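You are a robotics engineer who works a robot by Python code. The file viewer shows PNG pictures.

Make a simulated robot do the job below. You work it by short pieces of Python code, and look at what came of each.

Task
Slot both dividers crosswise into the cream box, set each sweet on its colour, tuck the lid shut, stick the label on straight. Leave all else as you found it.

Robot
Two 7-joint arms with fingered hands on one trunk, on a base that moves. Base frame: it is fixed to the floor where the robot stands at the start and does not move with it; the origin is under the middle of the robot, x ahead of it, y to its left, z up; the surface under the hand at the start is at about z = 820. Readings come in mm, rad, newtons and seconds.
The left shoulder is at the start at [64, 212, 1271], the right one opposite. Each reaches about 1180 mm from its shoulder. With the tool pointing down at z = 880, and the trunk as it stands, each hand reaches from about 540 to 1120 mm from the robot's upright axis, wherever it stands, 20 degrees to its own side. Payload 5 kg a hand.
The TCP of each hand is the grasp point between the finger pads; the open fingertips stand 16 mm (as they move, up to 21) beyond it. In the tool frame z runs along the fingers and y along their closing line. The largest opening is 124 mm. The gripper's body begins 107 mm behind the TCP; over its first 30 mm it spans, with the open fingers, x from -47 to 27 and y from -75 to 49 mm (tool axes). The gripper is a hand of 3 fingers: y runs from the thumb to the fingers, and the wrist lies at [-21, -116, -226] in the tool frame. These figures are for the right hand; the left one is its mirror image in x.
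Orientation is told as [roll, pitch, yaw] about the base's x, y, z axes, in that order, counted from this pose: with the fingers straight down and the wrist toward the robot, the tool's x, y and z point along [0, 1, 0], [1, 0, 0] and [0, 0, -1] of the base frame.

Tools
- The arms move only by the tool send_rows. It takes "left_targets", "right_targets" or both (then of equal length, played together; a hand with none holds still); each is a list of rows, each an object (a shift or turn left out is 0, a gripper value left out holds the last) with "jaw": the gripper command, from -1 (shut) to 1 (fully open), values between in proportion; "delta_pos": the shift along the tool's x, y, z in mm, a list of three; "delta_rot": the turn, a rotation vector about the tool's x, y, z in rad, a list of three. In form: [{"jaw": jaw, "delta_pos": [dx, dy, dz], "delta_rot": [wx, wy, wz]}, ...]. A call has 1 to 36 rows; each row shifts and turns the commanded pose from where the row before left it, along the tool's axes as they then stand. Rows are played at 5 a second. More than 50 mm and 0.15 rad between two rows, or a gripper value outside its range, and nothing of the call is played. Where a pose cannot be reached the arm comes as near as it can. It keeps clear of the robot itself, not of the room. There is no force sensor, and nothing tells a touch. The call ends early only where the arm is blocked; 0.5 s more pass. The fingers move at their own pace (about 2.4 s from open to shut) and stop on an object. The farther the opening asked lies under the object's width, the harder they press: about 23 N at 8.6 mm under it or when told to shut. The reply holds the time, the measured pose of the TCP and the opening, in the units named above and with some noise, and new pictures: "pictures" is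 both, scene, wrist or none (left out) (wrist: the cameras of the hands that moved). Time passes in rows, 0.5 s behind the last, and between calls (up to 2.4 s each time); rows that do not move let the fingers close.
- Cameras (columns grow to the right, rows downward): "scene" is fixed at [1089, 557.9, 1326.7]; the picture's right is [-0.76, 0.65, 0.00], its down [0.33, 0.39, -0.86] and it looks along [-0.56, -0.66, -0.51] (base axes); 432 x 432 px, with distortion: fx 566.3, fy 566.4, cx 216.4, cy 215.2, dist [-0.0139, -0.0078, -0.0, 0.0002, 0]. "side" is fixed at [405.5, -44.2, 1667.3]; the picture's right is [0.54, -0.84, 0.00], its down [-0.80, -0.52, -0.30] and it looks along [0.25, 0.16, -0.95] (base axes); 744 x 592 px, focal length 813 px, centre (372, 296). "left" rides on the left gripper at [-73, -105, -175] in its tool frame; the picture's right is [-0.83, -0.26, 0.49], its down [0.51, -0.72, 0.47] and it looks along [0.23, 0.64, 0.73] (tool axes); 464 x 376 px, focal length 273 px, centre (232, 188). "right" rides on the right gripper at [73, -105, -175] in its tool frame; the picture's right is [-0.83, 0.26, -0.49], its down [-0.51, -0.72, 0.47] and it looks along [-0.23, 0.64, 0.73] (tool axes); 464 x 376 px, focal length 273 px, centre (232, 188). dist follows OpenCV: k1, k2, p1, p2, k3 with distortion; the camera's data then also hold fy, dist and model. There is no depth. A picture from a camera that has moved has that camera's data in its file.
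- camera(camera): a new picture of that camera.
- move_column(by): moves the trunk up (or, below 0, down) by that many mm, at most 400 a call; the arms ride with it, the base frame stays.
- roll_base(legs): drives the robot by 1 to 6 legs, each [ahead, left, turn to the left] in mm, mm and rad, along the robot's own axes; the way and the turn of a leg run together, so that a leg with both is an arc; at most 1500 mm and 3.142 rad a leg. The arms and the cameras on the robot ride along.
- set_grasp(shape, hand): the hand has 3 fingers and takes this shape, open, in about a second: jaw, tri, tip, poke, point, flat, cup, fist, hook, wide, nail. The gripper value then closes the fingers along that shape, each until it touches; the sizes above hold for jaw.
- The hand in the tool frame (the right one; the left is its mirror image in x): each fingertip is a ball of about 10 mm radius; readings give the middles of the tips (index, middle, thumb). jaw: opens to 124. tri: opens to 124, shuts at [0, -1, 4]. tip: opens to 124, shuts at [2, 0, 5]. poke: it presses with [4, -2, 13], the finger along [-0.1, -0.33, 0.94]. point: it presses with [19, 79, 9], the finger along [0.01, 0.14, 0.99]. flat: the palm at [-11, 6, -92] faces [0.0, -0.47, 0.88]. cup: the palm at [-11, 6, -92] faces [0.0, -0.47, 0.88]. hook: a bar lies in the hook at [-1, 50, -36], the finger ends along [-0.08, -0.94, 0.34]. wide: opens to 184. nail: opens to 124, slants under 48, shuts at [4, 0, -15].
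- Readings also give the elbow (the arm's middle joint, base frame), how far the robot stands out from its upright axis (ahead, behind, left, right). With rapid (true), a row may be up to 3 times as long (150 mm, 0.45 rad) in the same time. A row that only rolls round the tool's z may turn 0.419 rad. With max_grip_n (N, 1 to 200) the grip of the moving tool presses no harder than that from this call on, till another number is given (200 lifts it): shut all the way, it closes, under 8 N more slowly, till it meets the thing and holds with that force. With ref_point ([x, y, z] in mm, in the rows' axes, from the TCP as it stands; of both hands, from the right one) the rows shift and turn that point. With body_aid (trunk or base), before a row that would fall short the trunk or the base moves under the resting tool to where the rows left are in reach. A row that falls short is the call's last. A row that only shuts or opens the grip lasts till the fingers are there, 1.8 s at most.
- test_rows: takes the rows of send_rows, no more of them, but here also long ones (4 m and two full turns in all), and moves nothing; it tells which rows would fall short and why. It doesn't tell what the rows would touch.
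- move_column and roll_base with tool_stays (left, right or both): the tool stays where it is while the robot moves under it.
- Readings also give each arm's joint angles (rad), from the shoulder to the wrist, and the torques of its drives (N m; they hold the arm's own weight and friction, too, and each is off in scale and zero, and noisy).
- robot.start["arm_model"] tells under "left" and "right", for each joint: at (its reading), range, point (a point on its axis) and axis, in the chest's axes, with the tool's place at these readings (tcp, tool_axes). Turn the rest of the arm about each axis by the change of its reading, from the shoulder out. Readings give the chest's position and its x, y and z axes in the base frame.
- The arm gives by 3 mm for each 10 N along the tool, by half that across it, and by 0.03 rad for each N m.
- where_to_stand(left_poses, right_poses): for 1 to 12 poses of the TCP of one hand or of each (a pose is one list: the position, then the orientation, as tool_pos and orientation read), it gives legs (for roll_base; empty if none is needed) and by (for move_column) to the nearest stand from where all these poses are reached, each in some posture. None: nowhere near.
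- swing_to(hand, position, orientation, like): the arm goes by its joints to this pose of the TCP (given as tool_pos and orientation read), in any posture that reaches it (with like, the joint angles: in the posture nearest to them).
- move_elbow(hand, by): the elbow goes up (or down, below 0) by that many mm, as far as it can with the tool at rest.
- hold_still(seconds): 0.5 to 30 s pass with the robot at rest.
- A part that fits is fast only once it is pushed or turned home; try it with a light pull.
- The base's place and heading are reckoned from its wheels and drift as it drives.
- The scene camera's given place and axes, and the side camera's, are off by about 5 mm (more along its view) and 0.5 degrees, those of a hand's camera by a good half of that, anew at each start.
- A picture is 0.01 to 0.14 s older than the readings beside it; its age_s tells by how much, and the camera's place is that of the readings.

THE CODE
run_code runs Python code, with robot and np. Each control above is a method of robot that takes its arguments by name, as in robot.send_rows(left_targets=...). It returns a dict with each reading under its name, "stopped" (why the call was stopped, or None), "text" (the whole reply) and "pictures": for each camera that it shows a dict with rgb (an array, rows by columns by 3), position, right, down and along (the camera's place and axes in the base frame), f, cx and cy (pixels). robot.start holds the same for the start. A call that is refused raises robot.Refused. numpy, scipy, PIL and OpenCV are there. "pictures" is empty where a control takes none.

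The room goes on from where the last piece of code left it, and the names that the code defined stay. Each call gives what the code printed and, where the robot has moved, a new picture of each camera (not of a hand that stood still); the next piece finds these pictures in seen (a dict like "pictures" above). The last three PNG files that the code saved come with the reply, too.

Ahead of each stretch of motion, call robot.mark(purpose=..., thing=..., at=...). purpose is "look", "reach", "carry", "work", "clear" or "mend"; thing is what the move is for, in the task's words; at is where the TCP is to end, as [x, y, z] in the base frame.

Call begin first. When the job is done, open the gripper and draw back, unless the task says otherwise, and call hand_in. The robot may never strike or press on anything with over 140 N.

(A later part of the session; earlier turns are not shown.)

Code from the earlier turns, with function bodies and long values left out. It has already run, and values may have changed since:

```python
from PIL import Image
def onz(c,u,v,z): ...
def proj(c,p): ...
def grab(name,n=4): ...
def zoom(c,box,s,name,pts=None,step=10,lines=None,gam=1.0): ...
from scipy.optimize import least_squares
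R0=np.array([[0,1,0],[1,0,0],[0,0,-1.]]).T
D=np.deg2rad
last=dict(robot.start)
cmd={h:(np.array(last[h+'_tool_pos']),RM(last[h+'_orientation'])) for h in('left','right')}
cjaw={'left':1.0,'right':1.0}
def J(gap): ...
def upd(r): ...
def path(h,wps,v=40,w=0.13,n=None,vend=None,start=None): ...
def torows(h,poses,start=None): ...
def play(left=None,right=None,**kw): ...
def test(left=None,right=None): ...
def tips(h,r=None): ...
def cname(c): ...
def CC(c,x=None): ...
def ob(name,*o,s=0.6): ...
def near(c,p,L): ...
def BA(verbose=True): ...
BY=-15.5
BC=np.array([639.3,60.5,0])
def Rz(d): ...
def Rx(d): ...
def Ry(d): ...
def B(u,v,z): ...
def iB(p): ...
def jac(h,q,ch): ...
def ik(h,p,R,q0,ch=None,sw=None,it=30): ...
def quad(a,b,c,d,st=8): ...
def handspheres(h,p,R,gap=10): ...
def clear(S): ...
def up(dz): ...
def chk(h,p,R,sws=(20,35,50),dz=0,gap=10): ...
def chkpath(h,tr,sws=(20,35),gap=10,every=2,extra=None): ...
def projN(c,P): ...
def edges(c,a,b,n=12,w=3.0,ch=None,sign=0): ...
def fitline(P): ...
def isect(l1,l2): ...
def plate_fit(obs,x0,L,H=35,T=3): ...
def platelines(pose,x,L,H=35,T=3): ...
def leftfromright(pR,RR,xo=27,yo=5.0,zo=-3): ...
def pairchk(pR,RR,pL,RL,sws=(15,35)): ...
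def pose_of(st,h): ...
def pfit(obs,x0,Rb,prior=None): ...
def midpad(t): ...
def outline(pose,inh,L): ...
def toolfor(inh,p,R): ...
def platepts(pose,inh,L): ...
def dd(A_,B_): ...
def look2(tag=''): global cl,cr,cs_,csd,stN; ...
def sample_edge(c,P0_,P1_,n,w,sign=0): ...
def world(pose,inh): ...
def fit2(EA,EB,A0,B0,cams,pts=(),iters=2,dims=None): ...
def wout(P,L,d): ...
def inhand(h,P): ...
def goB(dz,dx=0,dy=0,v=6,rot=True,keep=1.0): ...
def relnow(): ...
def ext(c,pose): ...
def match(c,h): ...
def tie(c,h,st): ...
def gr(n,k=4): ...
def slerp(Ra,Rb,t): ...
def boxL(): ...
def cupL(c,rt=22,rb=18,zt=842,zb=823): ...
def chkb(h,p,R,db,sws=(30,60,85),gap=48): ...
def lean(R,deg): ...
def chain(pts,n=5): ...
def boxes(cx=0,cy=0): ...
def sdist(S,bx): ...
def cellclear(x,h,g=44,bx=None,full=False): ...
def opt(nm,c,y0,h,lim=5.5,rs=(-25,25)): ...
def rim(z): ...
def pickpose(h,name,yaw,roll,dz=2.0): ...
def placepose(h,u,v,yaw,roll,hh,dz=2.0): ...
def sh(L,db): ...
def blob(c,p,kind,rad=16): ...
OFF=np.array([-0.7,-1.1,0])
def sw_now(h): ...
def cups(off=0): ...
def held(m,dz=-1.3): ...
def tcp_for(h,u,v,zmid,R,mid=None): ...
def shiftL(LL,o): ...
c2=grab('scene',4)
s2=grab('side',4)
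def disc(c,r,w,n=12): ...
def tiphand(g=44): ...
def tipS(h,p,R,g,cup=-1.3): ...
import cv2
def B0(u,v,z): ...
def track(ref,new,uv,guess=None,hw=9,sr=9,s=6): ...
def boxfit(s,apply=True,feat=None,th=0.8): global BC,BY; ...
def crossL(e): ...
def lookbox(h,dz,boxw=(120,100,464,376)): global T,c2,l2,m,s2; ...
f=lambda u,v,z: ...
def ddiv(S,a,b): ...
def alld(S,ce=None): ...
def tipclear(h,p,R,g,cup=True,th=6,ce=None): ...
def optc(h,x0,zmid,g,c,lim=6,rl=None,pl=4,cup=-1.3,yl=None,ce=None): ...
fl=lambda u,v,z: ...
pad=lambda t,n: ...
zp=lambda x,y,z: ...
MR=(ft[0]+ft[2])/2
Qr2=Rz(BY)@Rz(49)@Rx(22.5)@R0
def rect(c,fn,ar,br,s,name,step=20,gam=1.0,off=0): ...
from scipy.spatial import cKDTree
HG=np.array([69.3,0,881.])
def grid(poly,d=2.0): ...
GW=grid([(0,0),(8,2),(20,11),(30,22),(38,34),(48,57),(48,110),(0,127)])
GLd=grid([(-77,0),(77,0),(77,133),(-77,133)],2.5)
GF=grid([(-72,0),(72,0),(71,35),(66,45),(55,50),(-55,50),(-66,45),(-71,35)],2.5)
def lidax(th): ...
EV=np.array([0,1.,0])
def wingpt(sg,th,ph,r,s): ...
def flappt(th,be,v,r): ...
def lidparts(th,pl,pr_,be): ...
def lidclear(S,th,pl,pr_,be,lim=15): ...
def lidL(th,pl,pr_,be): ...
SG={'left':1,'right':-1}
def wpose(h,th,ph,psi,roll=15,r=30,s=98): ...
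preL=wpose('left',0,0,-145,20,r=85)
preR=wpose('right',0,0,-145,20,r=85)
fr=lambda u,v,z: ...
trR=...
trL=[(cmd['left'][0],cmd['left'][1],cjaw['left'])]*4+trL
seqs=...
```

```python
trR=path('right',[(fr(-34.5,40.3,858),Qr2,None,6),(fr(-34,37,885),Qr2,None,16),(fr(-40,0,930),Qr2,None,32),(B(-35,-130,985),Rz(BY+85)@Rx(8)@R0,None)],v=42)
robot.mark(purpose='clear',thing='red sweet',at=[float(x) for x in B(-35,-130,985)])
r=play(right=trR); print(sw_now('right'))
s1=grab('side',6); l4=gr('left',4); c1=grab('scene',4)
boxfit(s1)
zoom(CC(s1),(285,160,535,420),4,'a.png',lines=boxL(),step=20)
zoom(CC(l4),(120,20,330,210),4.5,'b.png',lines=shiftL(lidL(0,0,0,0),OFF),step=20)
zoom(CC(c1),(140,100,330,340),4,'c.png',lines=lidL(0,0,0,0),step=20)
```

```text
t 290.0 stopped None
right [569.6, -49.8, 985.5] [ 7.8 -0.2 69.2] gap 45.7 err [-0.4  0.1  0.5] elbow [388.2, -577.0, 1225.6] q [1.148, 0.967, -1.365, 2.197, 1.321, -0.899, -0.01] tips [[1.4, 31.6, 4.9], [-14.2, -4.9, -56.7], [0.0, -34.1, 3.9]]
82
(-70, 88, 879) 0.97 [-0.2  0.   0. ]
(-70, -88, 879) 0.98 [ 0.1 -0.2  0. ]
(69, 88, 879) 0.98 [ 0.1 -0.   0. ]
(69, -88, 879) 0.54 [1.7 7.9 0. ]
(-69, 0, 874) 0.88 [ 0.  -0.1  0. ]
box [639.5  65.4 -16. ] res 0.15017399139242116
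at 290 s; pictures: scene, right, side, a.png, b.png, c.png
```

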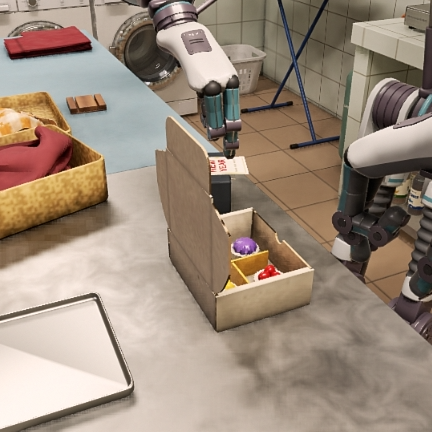

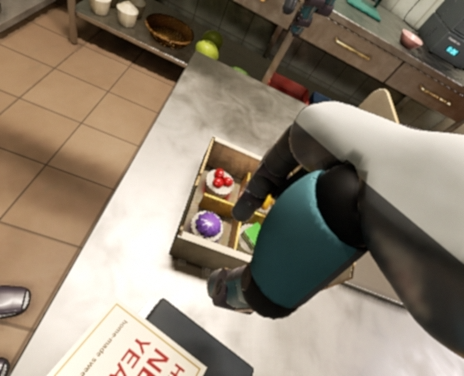

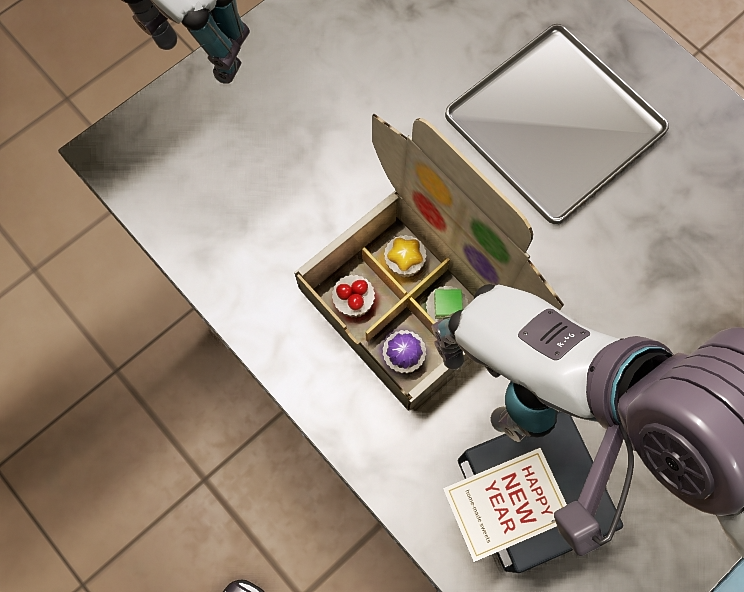

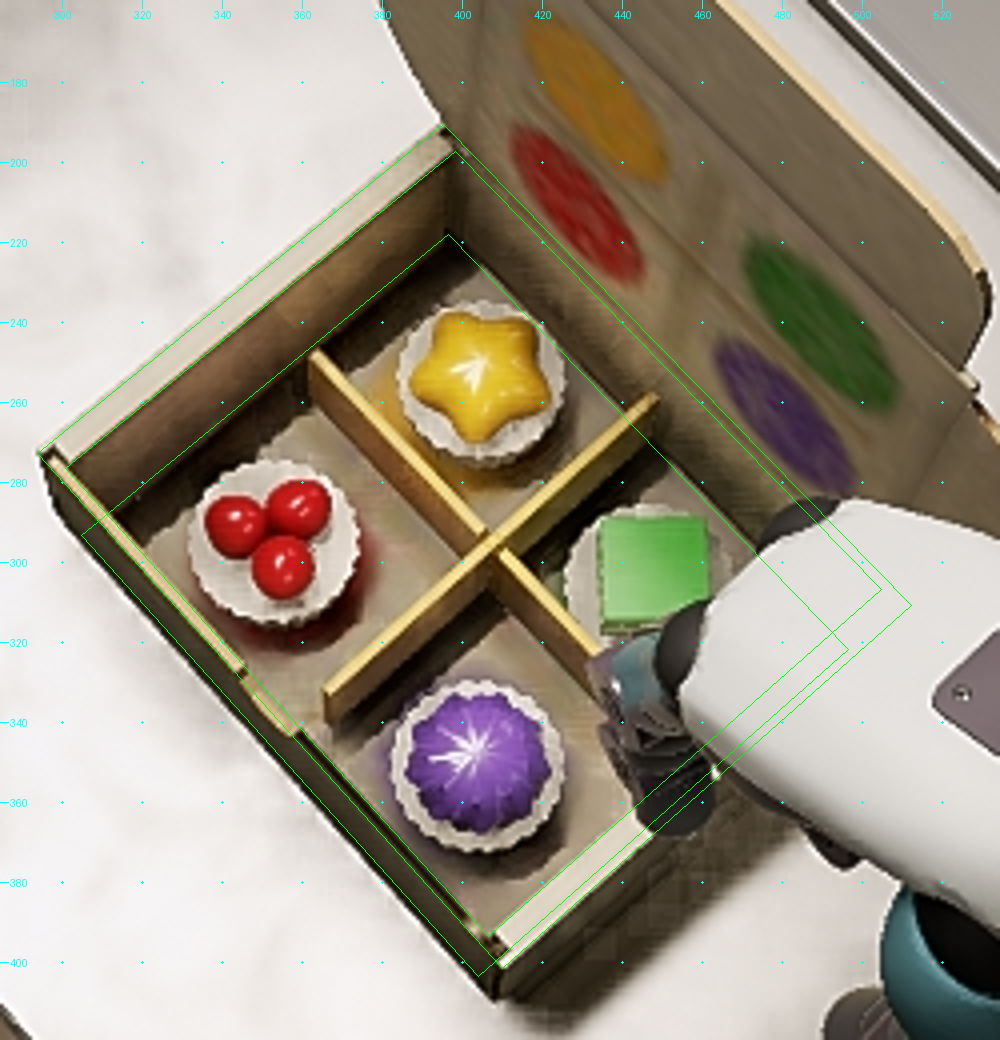

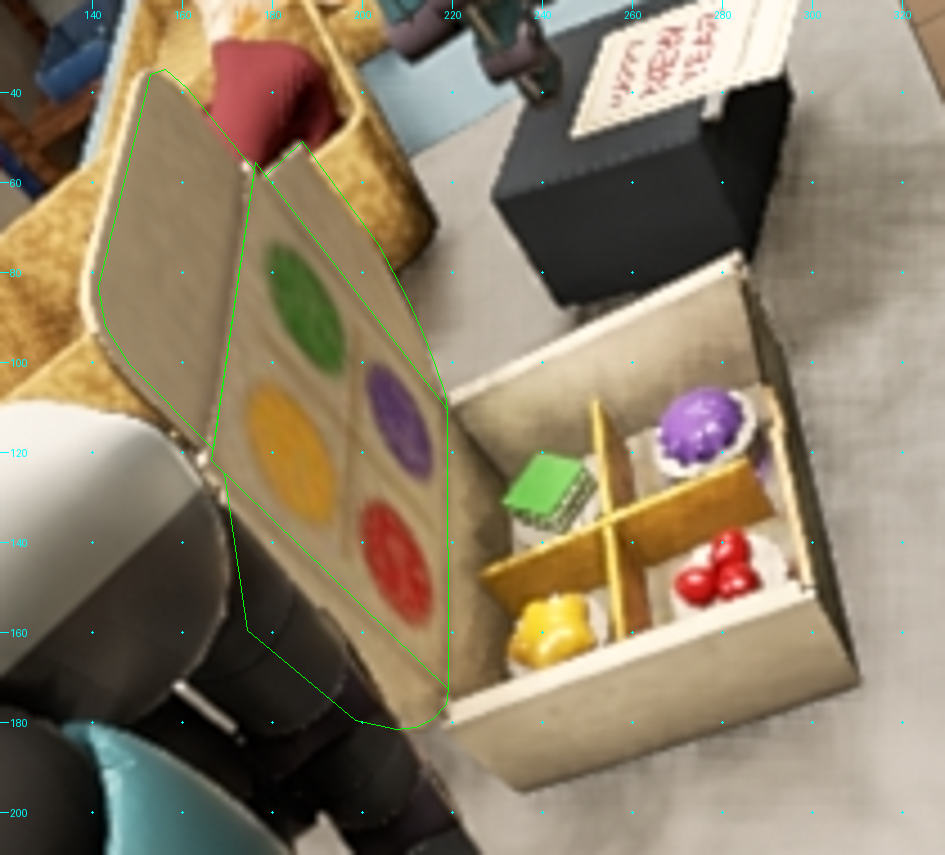

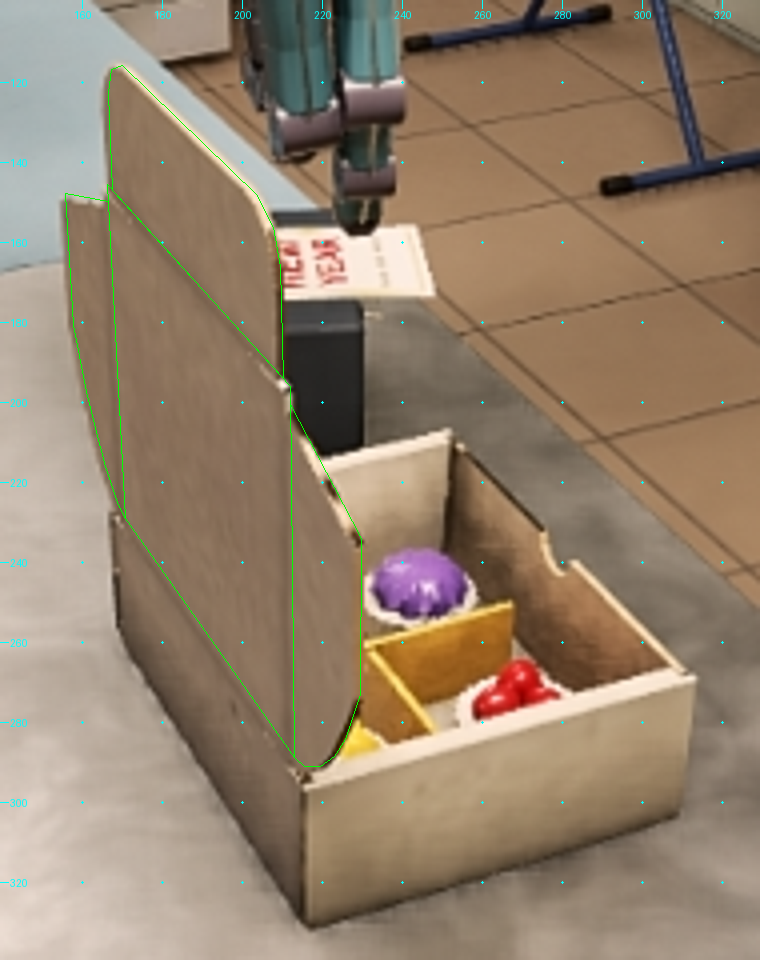

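```python
S1=CC(s1); zp=lambda x,y,z:iB(onz(S1,285+x/4-.5,160+y/4-.5,z))
print([np.round(zp(x,y,856.3)[:2],1) for x,y in((316,353),(595,655),(656,397),(327,693))],'red',zp(275,545,842.5))
inL=wpose('left',0,0,-145,20,r=32); inR=wpose('right',0,0,-145,20,r=32)
preL=wpose('left',0,0,-145,20,r=80); preR=wpose('right',0,0,-145,20,r=80)
trR=path('right',[(B(25,-182,995),Rz(BY+120)@Rx(-8)@R0,J(34)),(preR[0],preR[1],J(30),30),(inR[0],inR[1],J(30),16)],v=42)
trL=path('left',[(B(45,205,1000),Rz(BY-125)@Rx(14)@R0,J(34)),(preL[0],preL[1],J(30),30),(inL[0],inL[1],J(30),16)],v=40,n=len(trR))
for h,t in(('right',trR),('left',trL)):
    print(h,len(t),[lidclear(tipS(h,p,R,(j+1)*62,None),0,0,0,0,16) for p,R,j in t])
torows('left',trL); print(max(np.linalg.norm(x['delta_rot']) for x in torows('left',trL)))
robot.mark(purpose='reach',thing='lid',at=[float(x) for x in inR[0]])
r=play(left=trL,right=trR,max_grip_n=6); print(sw_now('left'),sw_now('right'))
def looklid(th,pl,pr_,be,hands=('left','right')):
    global s2,c2,hl,hr
    s2=grab('side',4); c2=grab('scene',4); hl=gr('left',3); hr=gr('right',3)
    L=lidL(th,pl,pr_,be)+boxL()[:1]; T=[t for h in hands for t in tips(h)]
    for h in hands: print(h,[iB(t-OFF) for t in tips(h)],last[h+'_joint torques'])
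    zoom(CC(s2),(270,70,600,440),2.8,'a.png',lines=L,pts=[t-OFF for t in T],step=50)
    zoom(CC(c2),(130,90,340,345),3.8,'b.png',lines=L,pts=[t-OFF for t in T],step=50)
    zoom(CC(hl),(120,60,464,376),2,'c.png',lines=shiftL(L,OFF),step=50); zoom(CC(hr),(0,60,344,376),2,'d.png',lines=shiftL(L,OFF),step=50)
    a,b=Image.open('c.png'),Image.open('d.png'); im=Image.new('RGB',(a.width*2,a.height)); im.paste(a,(0,0)); im.paste(b,(a.width,0)); im.save('c.png')
    import os; os.remove('d.png')
looklid(0,0,0,0)
```

```text
[array([ 7.5, 69.1]), array([  6.6, -41.9]), array([67.3, -0.2]), array([-52.4,  -3.5])] red [-33.4  39.1 842.5]
right 16 [{}, {}, {}, {}, {}, {}, {}, {}, {}, {}, {}, {'wr': 14.5}, {'wr': 7.8}, {'wr': 7.4}, {'wr': 9.2}, {'wr': 8.9, 'lid': 15.2}]
left 16 [{}, {}, {}, {}, {}, {}, {}, {}, {}, {}, {}, {'wl': 15.7}, {'wl': 7.7}, {'wl': 7.7}, {'wl': 9.4}, {'wl': 8.9, 'lid': 15.2}]
0.14938994006237616
t 293.6 stopped None
left [735.0, 151.1, 983.7] [  19.9   -0.1 -160.8] gap 29.4 err [ 0.6 -0.3  0.3] elbow [485.8, 519.7, 1268.7] q [1.391, 0.744, -1.489, 1.499, 2.082, -1.503, -2.239] tips [[-1.2, 26.0, 5.0], [13.1, -4.8, -56.9], [0.5, -27.0, 3.8]]
right [673.7, -59.8, 982.1] [-19.7   0.2 128.9] gap 29.2 err [-0.2  0.4 -1.3] elbow [431.8, -531.6, 1224.3] q [1.204, 0.843, -1.325, 1.873, 1.812, -1.091, -1.525] tips [[1.7, 24.9, 5.2], [-12.0, -4.3, -56.8], [-0.2, -25.6, 4.2]]
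87 80
left [array([ 47.7,  94.5, 978.6]), array([  68.6,  118.5, 1041.6]), array([ 91.7, 124. , 980.2])] [37.2, 7.87, 14.42, 5.17, 1.62, -0.18, -0.05]
right [array([ 47.4, -95.3, 976.5]), array([  66.5, -118.4, 1039.6]), array([  89.6, -123.1,  978.3])] [35.38, 5.39, 14.37, 2.53, 1.73, 0.94, 0.29]
at 294 s; pictures: scene, right, left, side, a.png, b.png, c.png
```

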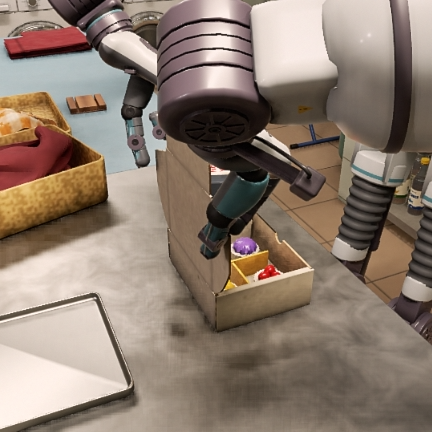

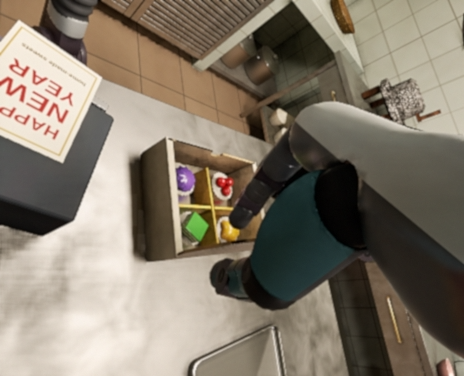

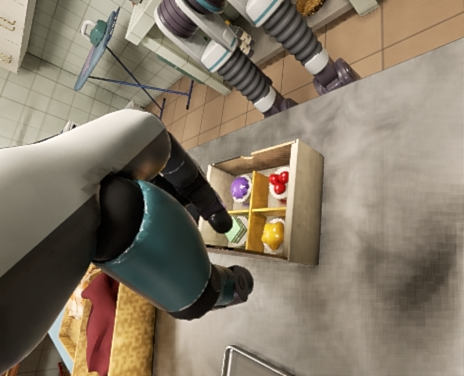

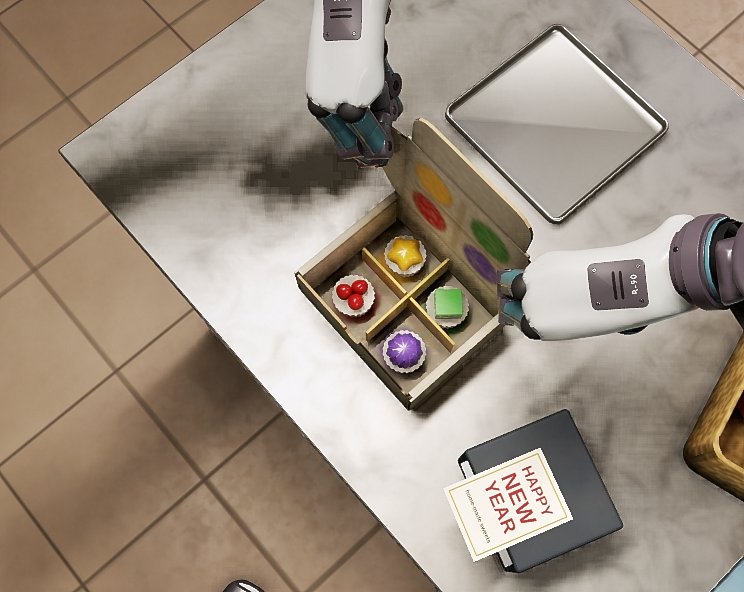

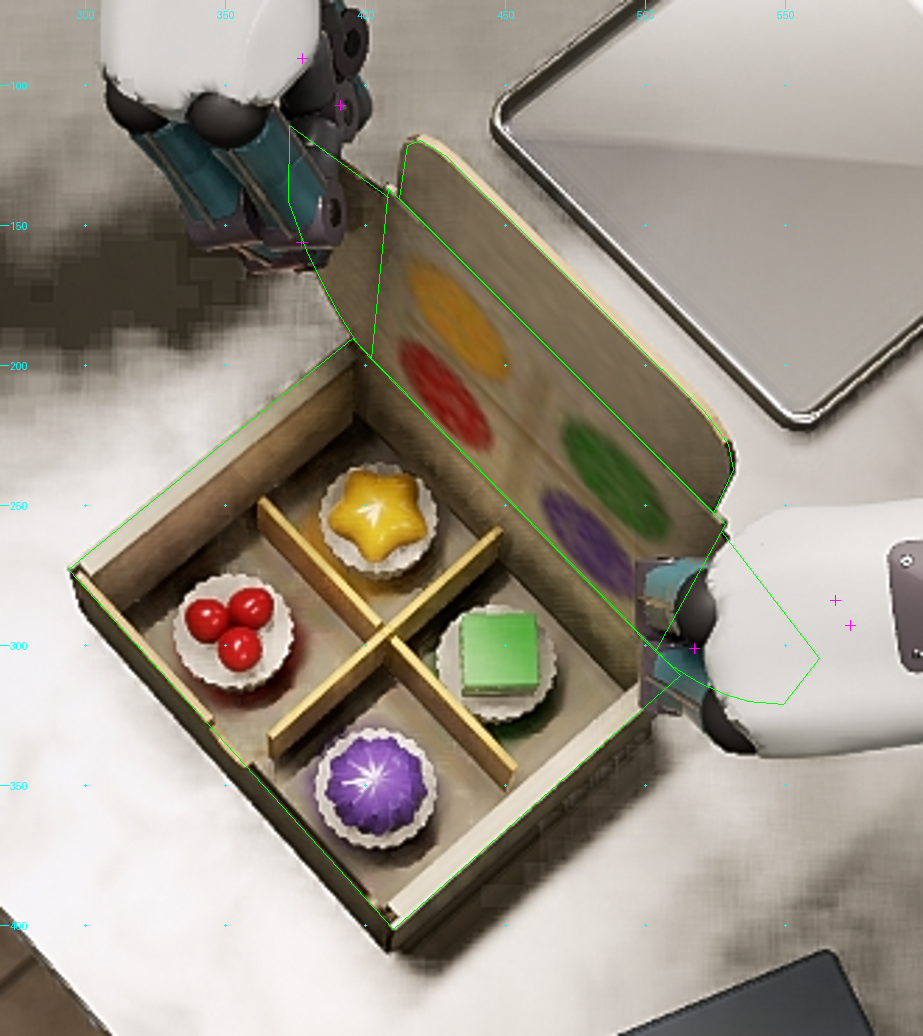

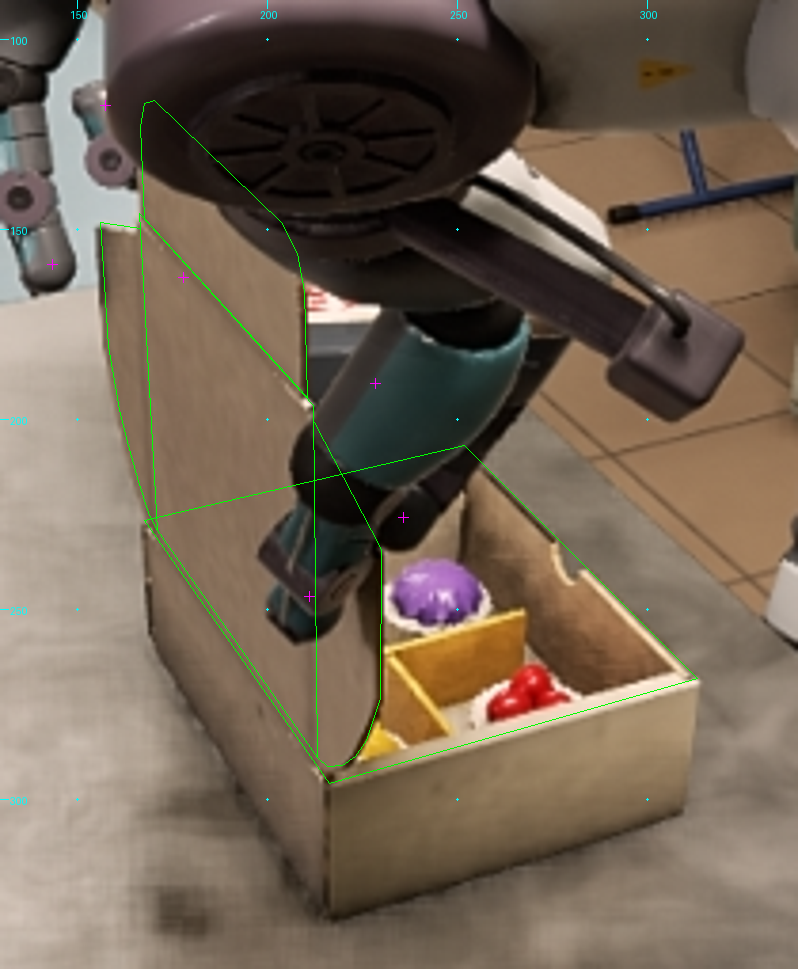

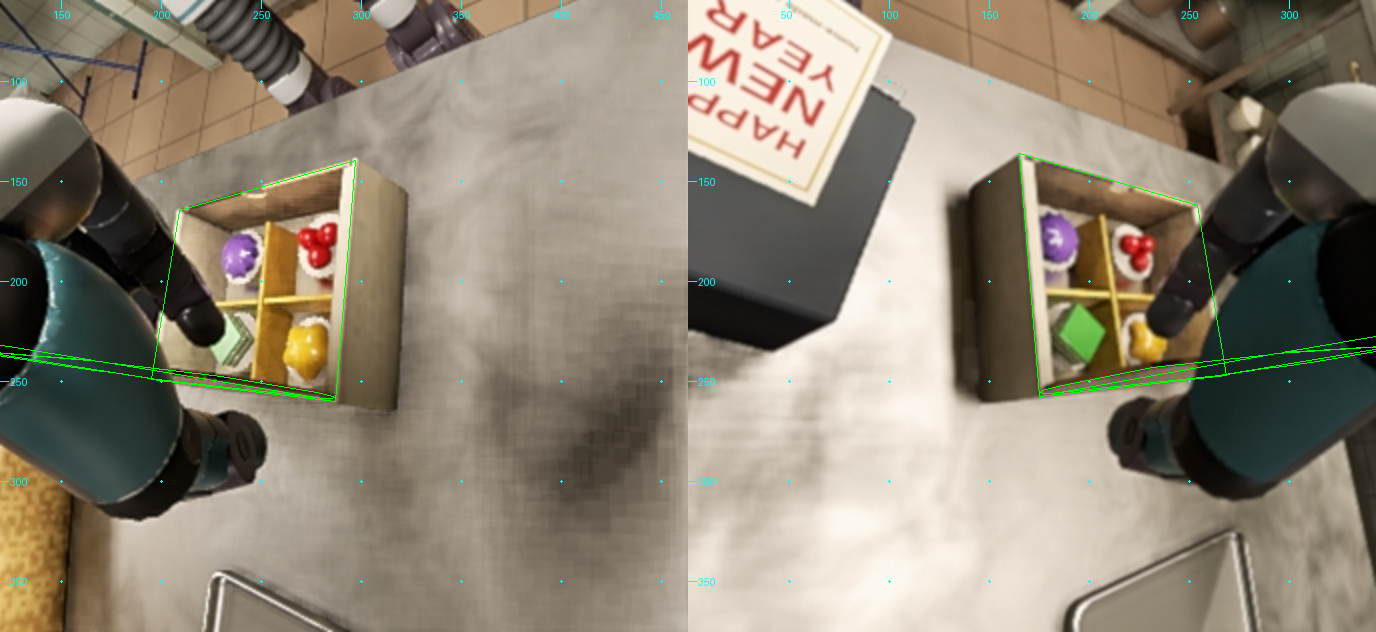

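```python
def both(keys,**kw):
    out={}
    for h in SG:
        out[h]=[(*wpose(h,*k[:5]),k[5]) for k in keys]
    return out
keys=[(0,0,-145,20,32,J(6)),(0,4,-142,20,32,J(6)),(0,10,-137,20,32,J(6)),(0,17,-131,21,32,J(6)),(0,24,-125,21,32,J(6)),(0,31,-120,22,32,J(6)),(0,38,-116,22,32,-1),(0,45,-114,22,32,-1),(0,50,-113,22,32,-1)]
t=both(keys)
robot.mark(purpose='work',thing='lid',at=[float(x) for x in wpose('right',48,90,-82,20,32)[0]])
r=play(left=t['left'],right=t['right'],max_grip_n=6)
looklid(0,50,50,0)
```

```text
t 296.8 stopped None
left [707.6, 149.3, 985.4] [  22.     0.  -128.9] gap 4.4 err [0.6 2.8 2. ] elbow [417.3, 587.5, 1272.2] q [1.328, 0.939, -1.468, 1.789, 1.993, -1.047, -1.754] tips [[-3.8, 7.9, 4.3], [13.6, -4.9, -67.9], [-0.5, -15.2, 3.9]]
right [653.4, -42.2, 983.6] [-21.8   0.2  97.2] gap 6.3 err [ 0.2 -0.7  0.2] elbow [404.2, -560.0, 1223.3] q [1.159, 0.915, -1.361, 2.124, 1.239, -0.82, -0.668] tips [[3.6, 8.4, 4.3], [-11.5, -2.7, -70.5], [0.2, -15.2, 3.8]]
left [array([ 37.9,  94.1, 980. ]), array([  32.9,  110.2, 1053.5]), array([ 49.6, 114.3, 981.6])] [31.04, 6.63, 15.29, 8.36, 2.52, 1.13, -0.03]
right [array([ 38.4, -91.3, 978.2]), array([  30.1, -106.7, 1053.3]), array([  50.4, -111.9,  980. ])] [31.79, 1.94, 13.71, 5.06, 1.13, 2.67, 0.44]
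at 297 s; pictures: scene, right, left, side, a.png, b.png, c.png
```

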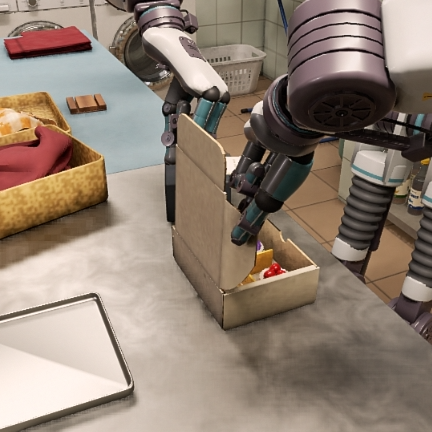

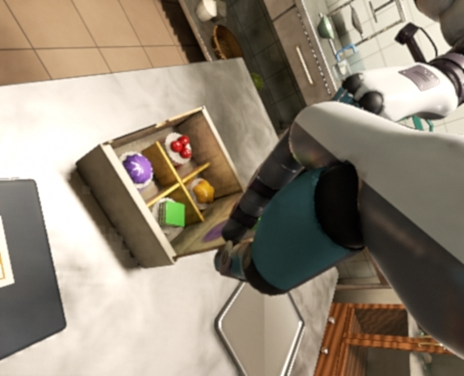

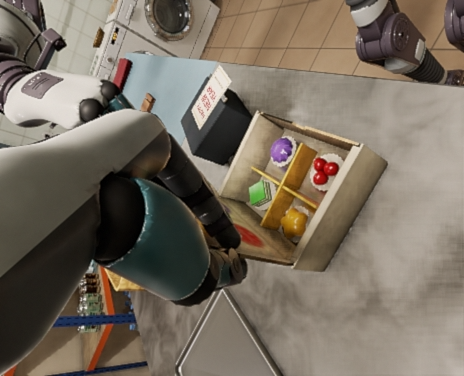

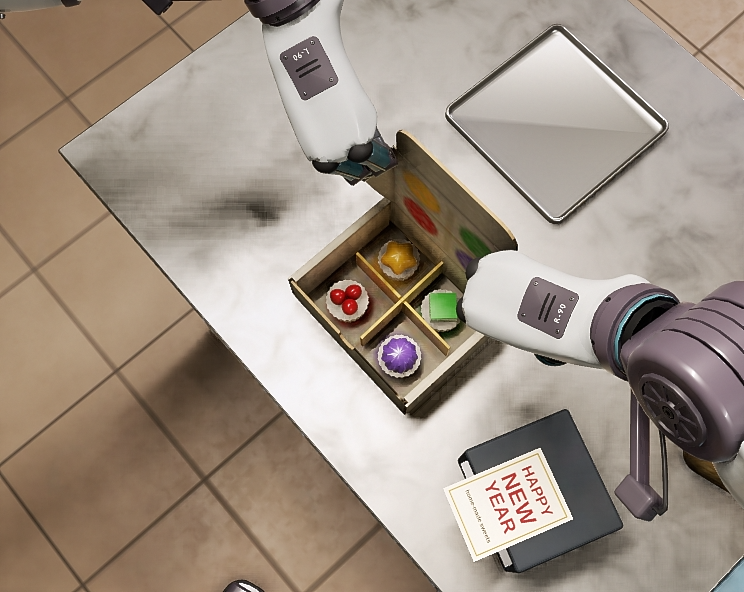

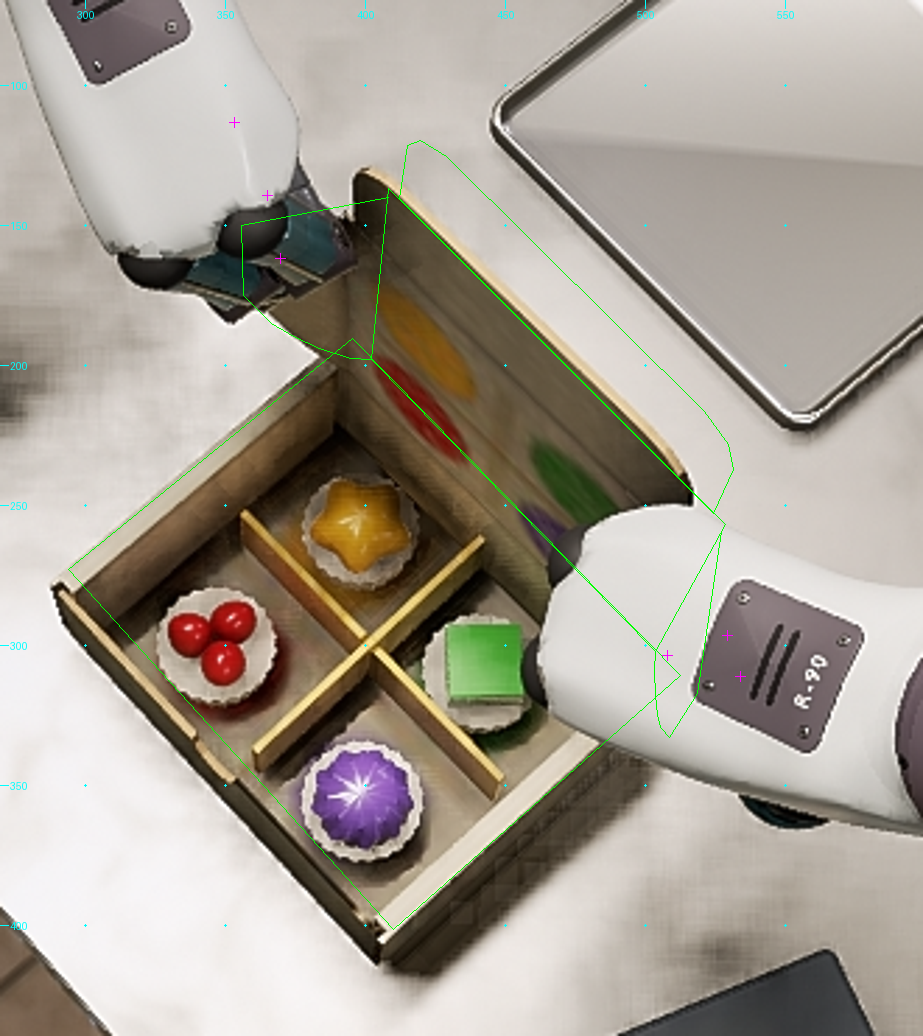

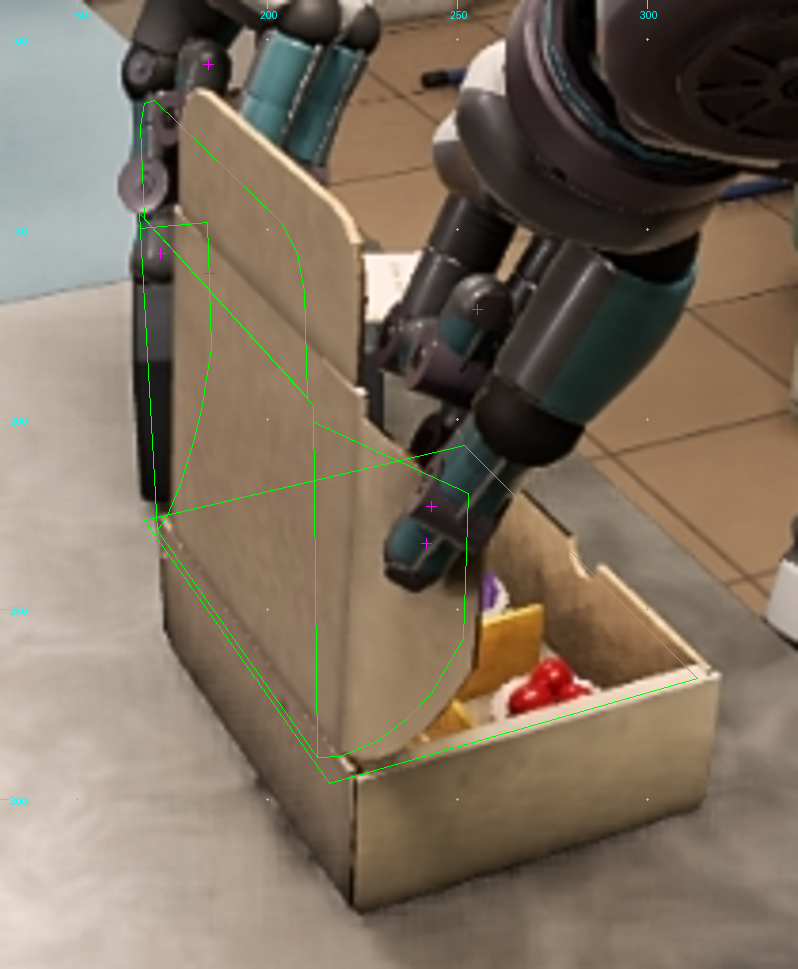

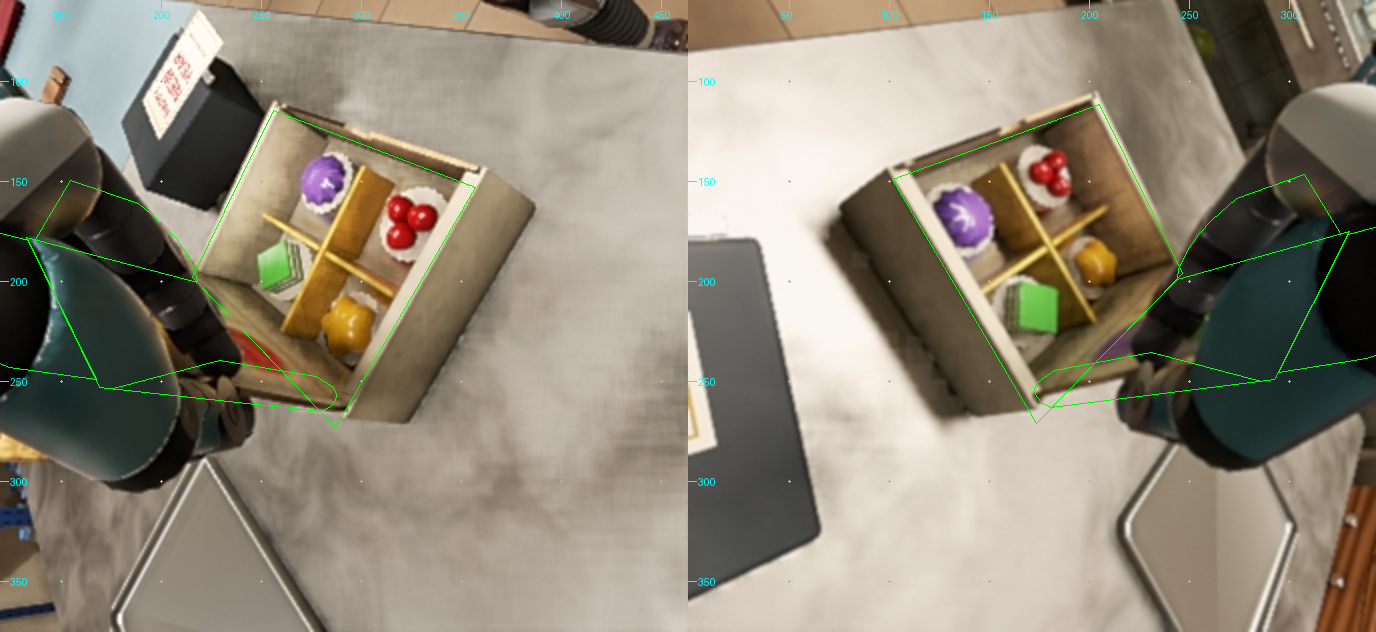

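```python
def BW(x,p): # box point -> world with x=(cx,cy,yaw,pitch,dz)
    p=np.array(p,float); piv=np.array([-70.3,0,820.]); return np.array([x[0],x[1],x[4]])+Rz(x[2])@(piv+Ry(-x[3])@(p-piv))
def fitlid(obs,x0,prior=(1e3,1e3,1e3,2,1,1e3,1e3,1e3,1e3)):
    x0=np.array(x0,float)
    def res(x):
        o=[]
        for c,fn,u,v in obs: o+=list(proj(c,BW(x,fn(*x[5:]) if callable(fn) else fn)+(OFF if c.get('name') in('left','right') else 0))-(u,v))
        return np.r_[o,(x-x0)/np.array(prior)]
    s=least_squares(res,x0,loss='soft_l1'); print('cx,cy,yaw,tilt,dz,th,phl,phr,be',s.x,'res',np.round(s.fun[:-9],1)); return s.x
C2,S2=CC(c2),CC(s2)
obs=[(C2,(70.3,89,820),223.4,329),(C2,(70.3,89,879),223.2,294),(C2,(-70.3,89,879),319,267.1),(C2,(-70.3,89,820),314.5,300.8),(C2,(70.3,-89,820),172.4,255.3),
(C2,lambda th,a,b,be:wingpt(1,th,a,0,133),225,193.4),(C2,lambda th,a,b,be:wingpt(-1,th,a,0,133),176.2,144.2),(C2,lambda th,a,b,be:wingpt(1,th,a,48,57),254.5,266.3),
(S2,(-70.3,89,879),288.4,278.8),(S2,(-70.3,-89,879),408,407)]
X=fitlid(obs,[BC[0],BC[1],BY,0,0,3,35,35,0])
def lidLW(x): 
    global BC,BY
    sv=BC,BY; BC,BY=np.zeros(3),0; L=lidL(*x[5:])+boxL()[:1]+[[np.array([u*70.3,v*89,820]) for u,v in[(-1,-1),(-1,1),(1,1),(1,-1),(-1,-1)]]]; BC,BY=sv
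    return [[BW(x,p) for p in l] for l in L]
L=lidLW(X)
zoom(C2,(150,100,330,345),4.2,'a.png',lines=L,step=20)
zoom(CC(hl),(170,170,350,320),5,'b.png',lines=shiftL(L,OFF),step=20,gam=0.7); zoom(CC(hr),(120,160,300,310),5,'c.png',lines=shiftL(L,OFF),step=20,gam=0.7)
```

```text
cx,cy,yaw,tilt,dz,th,phl,phr,be [632.9  67.2 -14.8   0.4  -0.3   2.8  24.5  35.    0. ] res [-0.5  0.9  0.1  0.1 -0.8 -1.2 -0.3 -0.3  0.4  2.8  0.6 -0.1 -0.3 -0.2
 -0.7 -1.3 -0.3  0.6 -1.1 -0.6]
at 297 s; pictures: a.png, b.png, c.png
```

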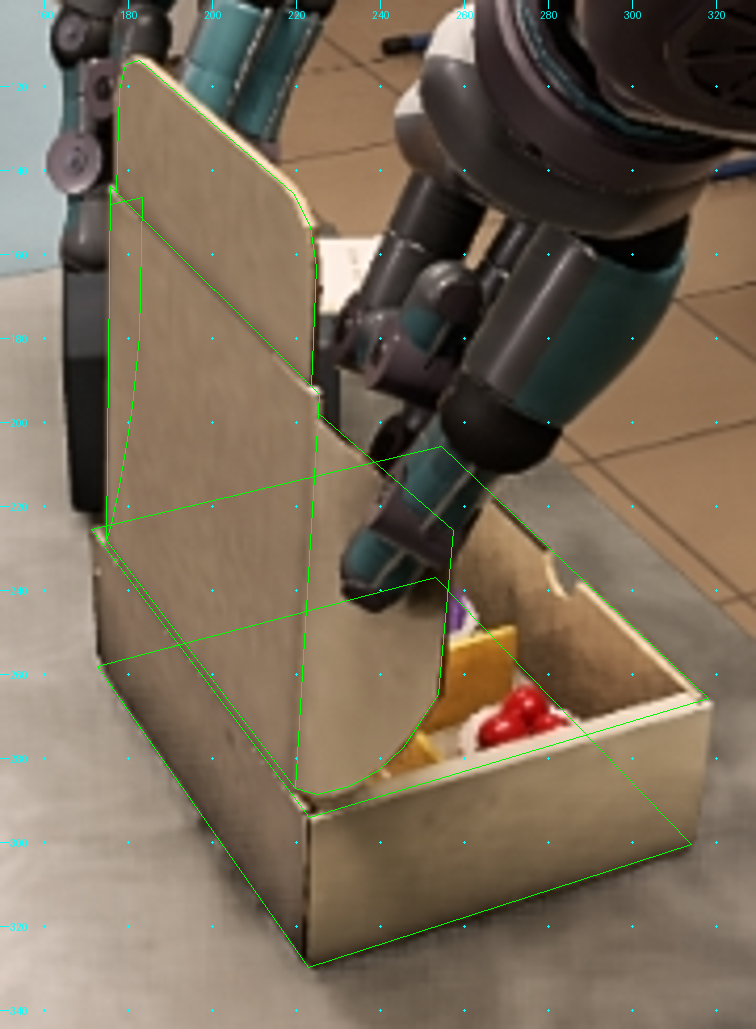

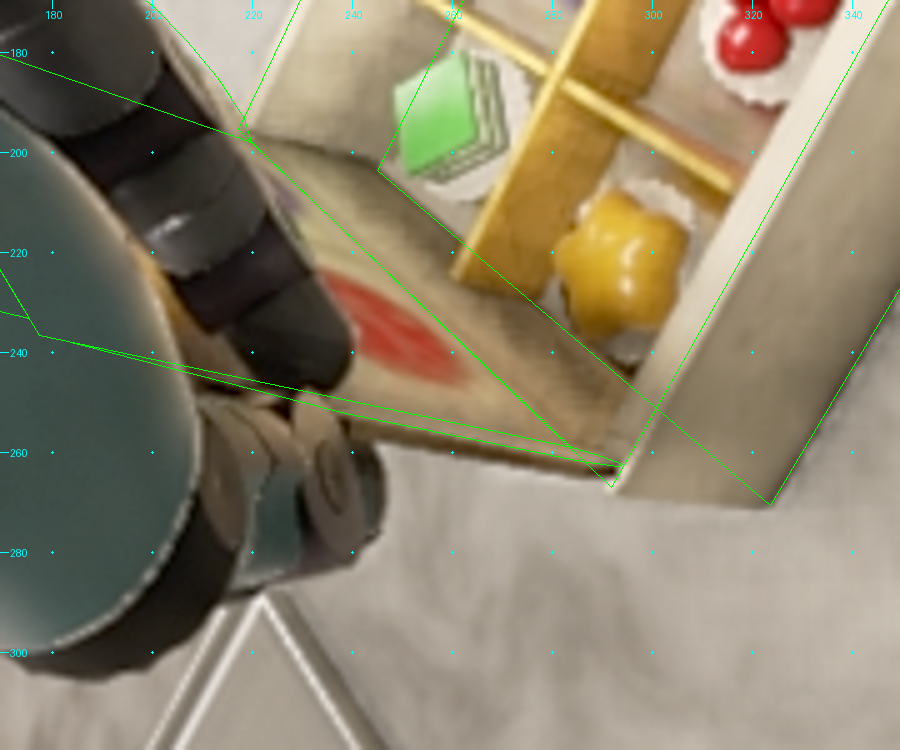

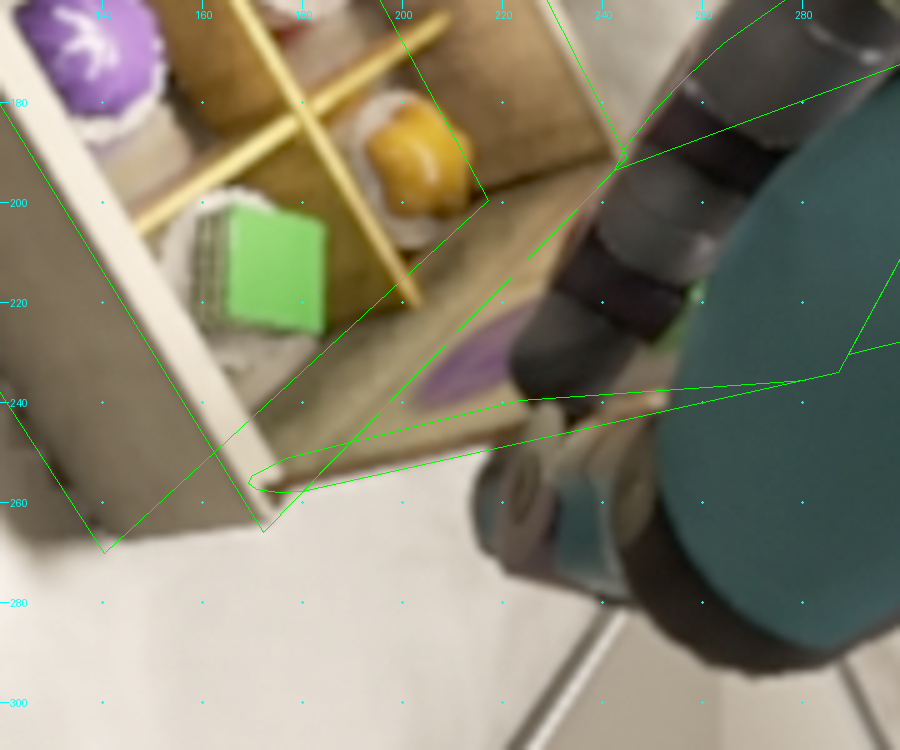

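```python
BC=np.array([X[0],X[1],0]);BY=X[2]
boxfit(s2,th=0.85)
def mids(h):
    ft=np.array(last[h+'_fingertips']); return (ft[0]+ft[2])/2
def pinch_on_wing(h,th):
    T=tips(h); m=iB((T[0]+T[2])/2-OFF)-HG; es,en=lidax(th); a=SG[h]*m[1]-77; b=m@en
    return np.round([np.hypot(a,b),np.rad2deg(np.arctan2(b,a)),m@es],1)
for h in SG: print(h,mids(h),pinch_on_wing(h,2.8),np.rad2deg(last[h+'_orientation'][2])-BY)
```

```text
(-70, 88, 879) 0.95 [-0.7  0.4  0. ]
(-70, -88, 879) 0.94 [-0.9  0.8  0. ]
(69, 88, 879) 0.79 [-7.4  0.7  0. ]
(69, -88, 879) 0.58 [-0.2  5.2  0. ]
(-69, 0, 874) 0.81 [-0.7  0.7  0. ]
box [632.2  68.  -14.9] res 0.15278787384690418
left [-2.1 -3.6  4.1] [ 28.   23.2 100.5] -113.95538570740385
right [ 1.9 -3.4  4. ] [29.7 28.7 99. ] 112.07646447170592
at 297 s; pictures: none, as the robot has not moved
```

```python
MD={h:mids(h) for h in SG}; RS={h:pinch_on_wing(h,2.8) for h in SG}
def wpose2(h,th,ph,psi,roll,r=None,s=None):
    sg=SG[h]; R=Rz(BY)@Ry(-th)@Rz(sg*psi)@Rx(sg*roll)@R0
    return tcp_for(h,*wingpt(sg,th,ph,r or RS[h][0],s or RS[h][2]),R,MD[h]),R
t={}
for h in SG:
    fs=[0.07,0.17,0.3,0.44,0.58,0.72,0.85,0.95,1]
    t[h]=[(*wpose2(h,2.8,RS[h][1]+4+(91-RS[h][1]-4)*f_,-113+29*f_,20+2*f_),-1) for f_ in fs]
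    print(h,cmd[h][0],[np.round(p,1).tolist() for p,R,j in t[h]])
SS={h:tipS(h,*t[h][-1][:2],4,None) for h in SG}
print(lidclear(SS['left'],2.8,91,91,0),(np.linalg.norm(SS['left'][:,None,:3]-SS['right'][None,:,:3],axis=2)-SS['left'][:,3:4]-SS['right'][:,3]).min())
rr=test(left=t['left'],right=t['right'])
if 'every row' in rr['text']:
    r=play(left=t['left'],right=t['right'],max_grip_n=10)
    looklid(2.8,91,91,0)
    for h in SG: print(h,mids(h),pinch_on_wing(h,2.8))
```

```text
left [707.  146.5 983.4] [[703.6, 148.3, 985.2], [700.9, 147.1, 985.1], [697.5, 145.2, 985.0], [694.2, 142.6, 984.8], [691.3, 139.4, 984.7], [689.0, 135.9, 984.7], [687.3, 132.2, 984.7], [686.4, 129.3, 984.7], [686.1, 127.8, 984.7]]
right [653.2 -41.5 983.4] [[650.6, -39.1, 983.4], [649.0, -36.6, 983.3], [647.3, -33.2, 983.2], [646.0, -29.3, 983.1], [645.3, -25.2, 983.0], [645.2, -21.1, 982.9], [645.6, -17.2, 982.9], [646.3, -14.3, 982.9], [646.7, -12.9, 982.9]]
{'wl': -2.4, 'lid': 11.7, 'flap': 7.4} 25.903176870482383
every row is in reach
left fingertips at the last pose, as now bent (base frame): [[682.0, 121.0, 980.0], [669.0, 135.0, 1054.0], [690.0, 143.0, 981.0]]
right fingertips at the last pose, as now bent (base frame): [[648.0, -4.0, 977.0], [628.0, -9.0, 1052.0], [643.0, -26.0, 978.0]]
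t 299.2 stopped None
left [685.6, 127.7, 985.0] [ 24.6  -0.3 -98.8] gap 4.5 err [-0.5 -0.1  0.3] elbow [383.3, 615.8, 1287.9] q [1.356, 1.033, -1.585, 2.058, 1.473, -0.642, -0.929] tips [[-3.8, 7.9, 4.3], [12.6, -2.7, -70.4], [-1.9, -11.1, 2.6]]
right [646.4, -13.0, 982.9] [-24.5  -0.5  69.2] gap 4.1 err [-0.3 -0.1 -0. ] elbow [412.0, -521.5, 1161.5] q [1.014, 0.798, -1.283, 2.253, 0.583, -1.087, 0.105] tips [[3.6, 8.4, 4.3], [-11.5, -2.7, -70.5], [2.4, -11.1, 2.7]]
left [array([ 35.8,  64.6, 979.5]), array([  18.6,   73.8, 1054.2]), array([ 34.8,  83.7, 981.8])] [27.71, 7.41, 14.14, 9.22, 1.18, 1.87, 0.1]
right [array([ 34.3, -64.8, 977.6]), array([  15.9,  -74.7, 1051.8]), array([ 32.7, -84.2, 979.3])] [30.26, 3.28, 12.15, 6.52, -0.04, 1.95, 0.45]
left [-2.8 -1.6  3.5] [ 29.2  95.6 101.2]
right [ 3.  -1.3  3.5] [31.1 94.6 99.1]
at 299 s; pictures: scene, right, left, side, a.png, b.png, c.png
```

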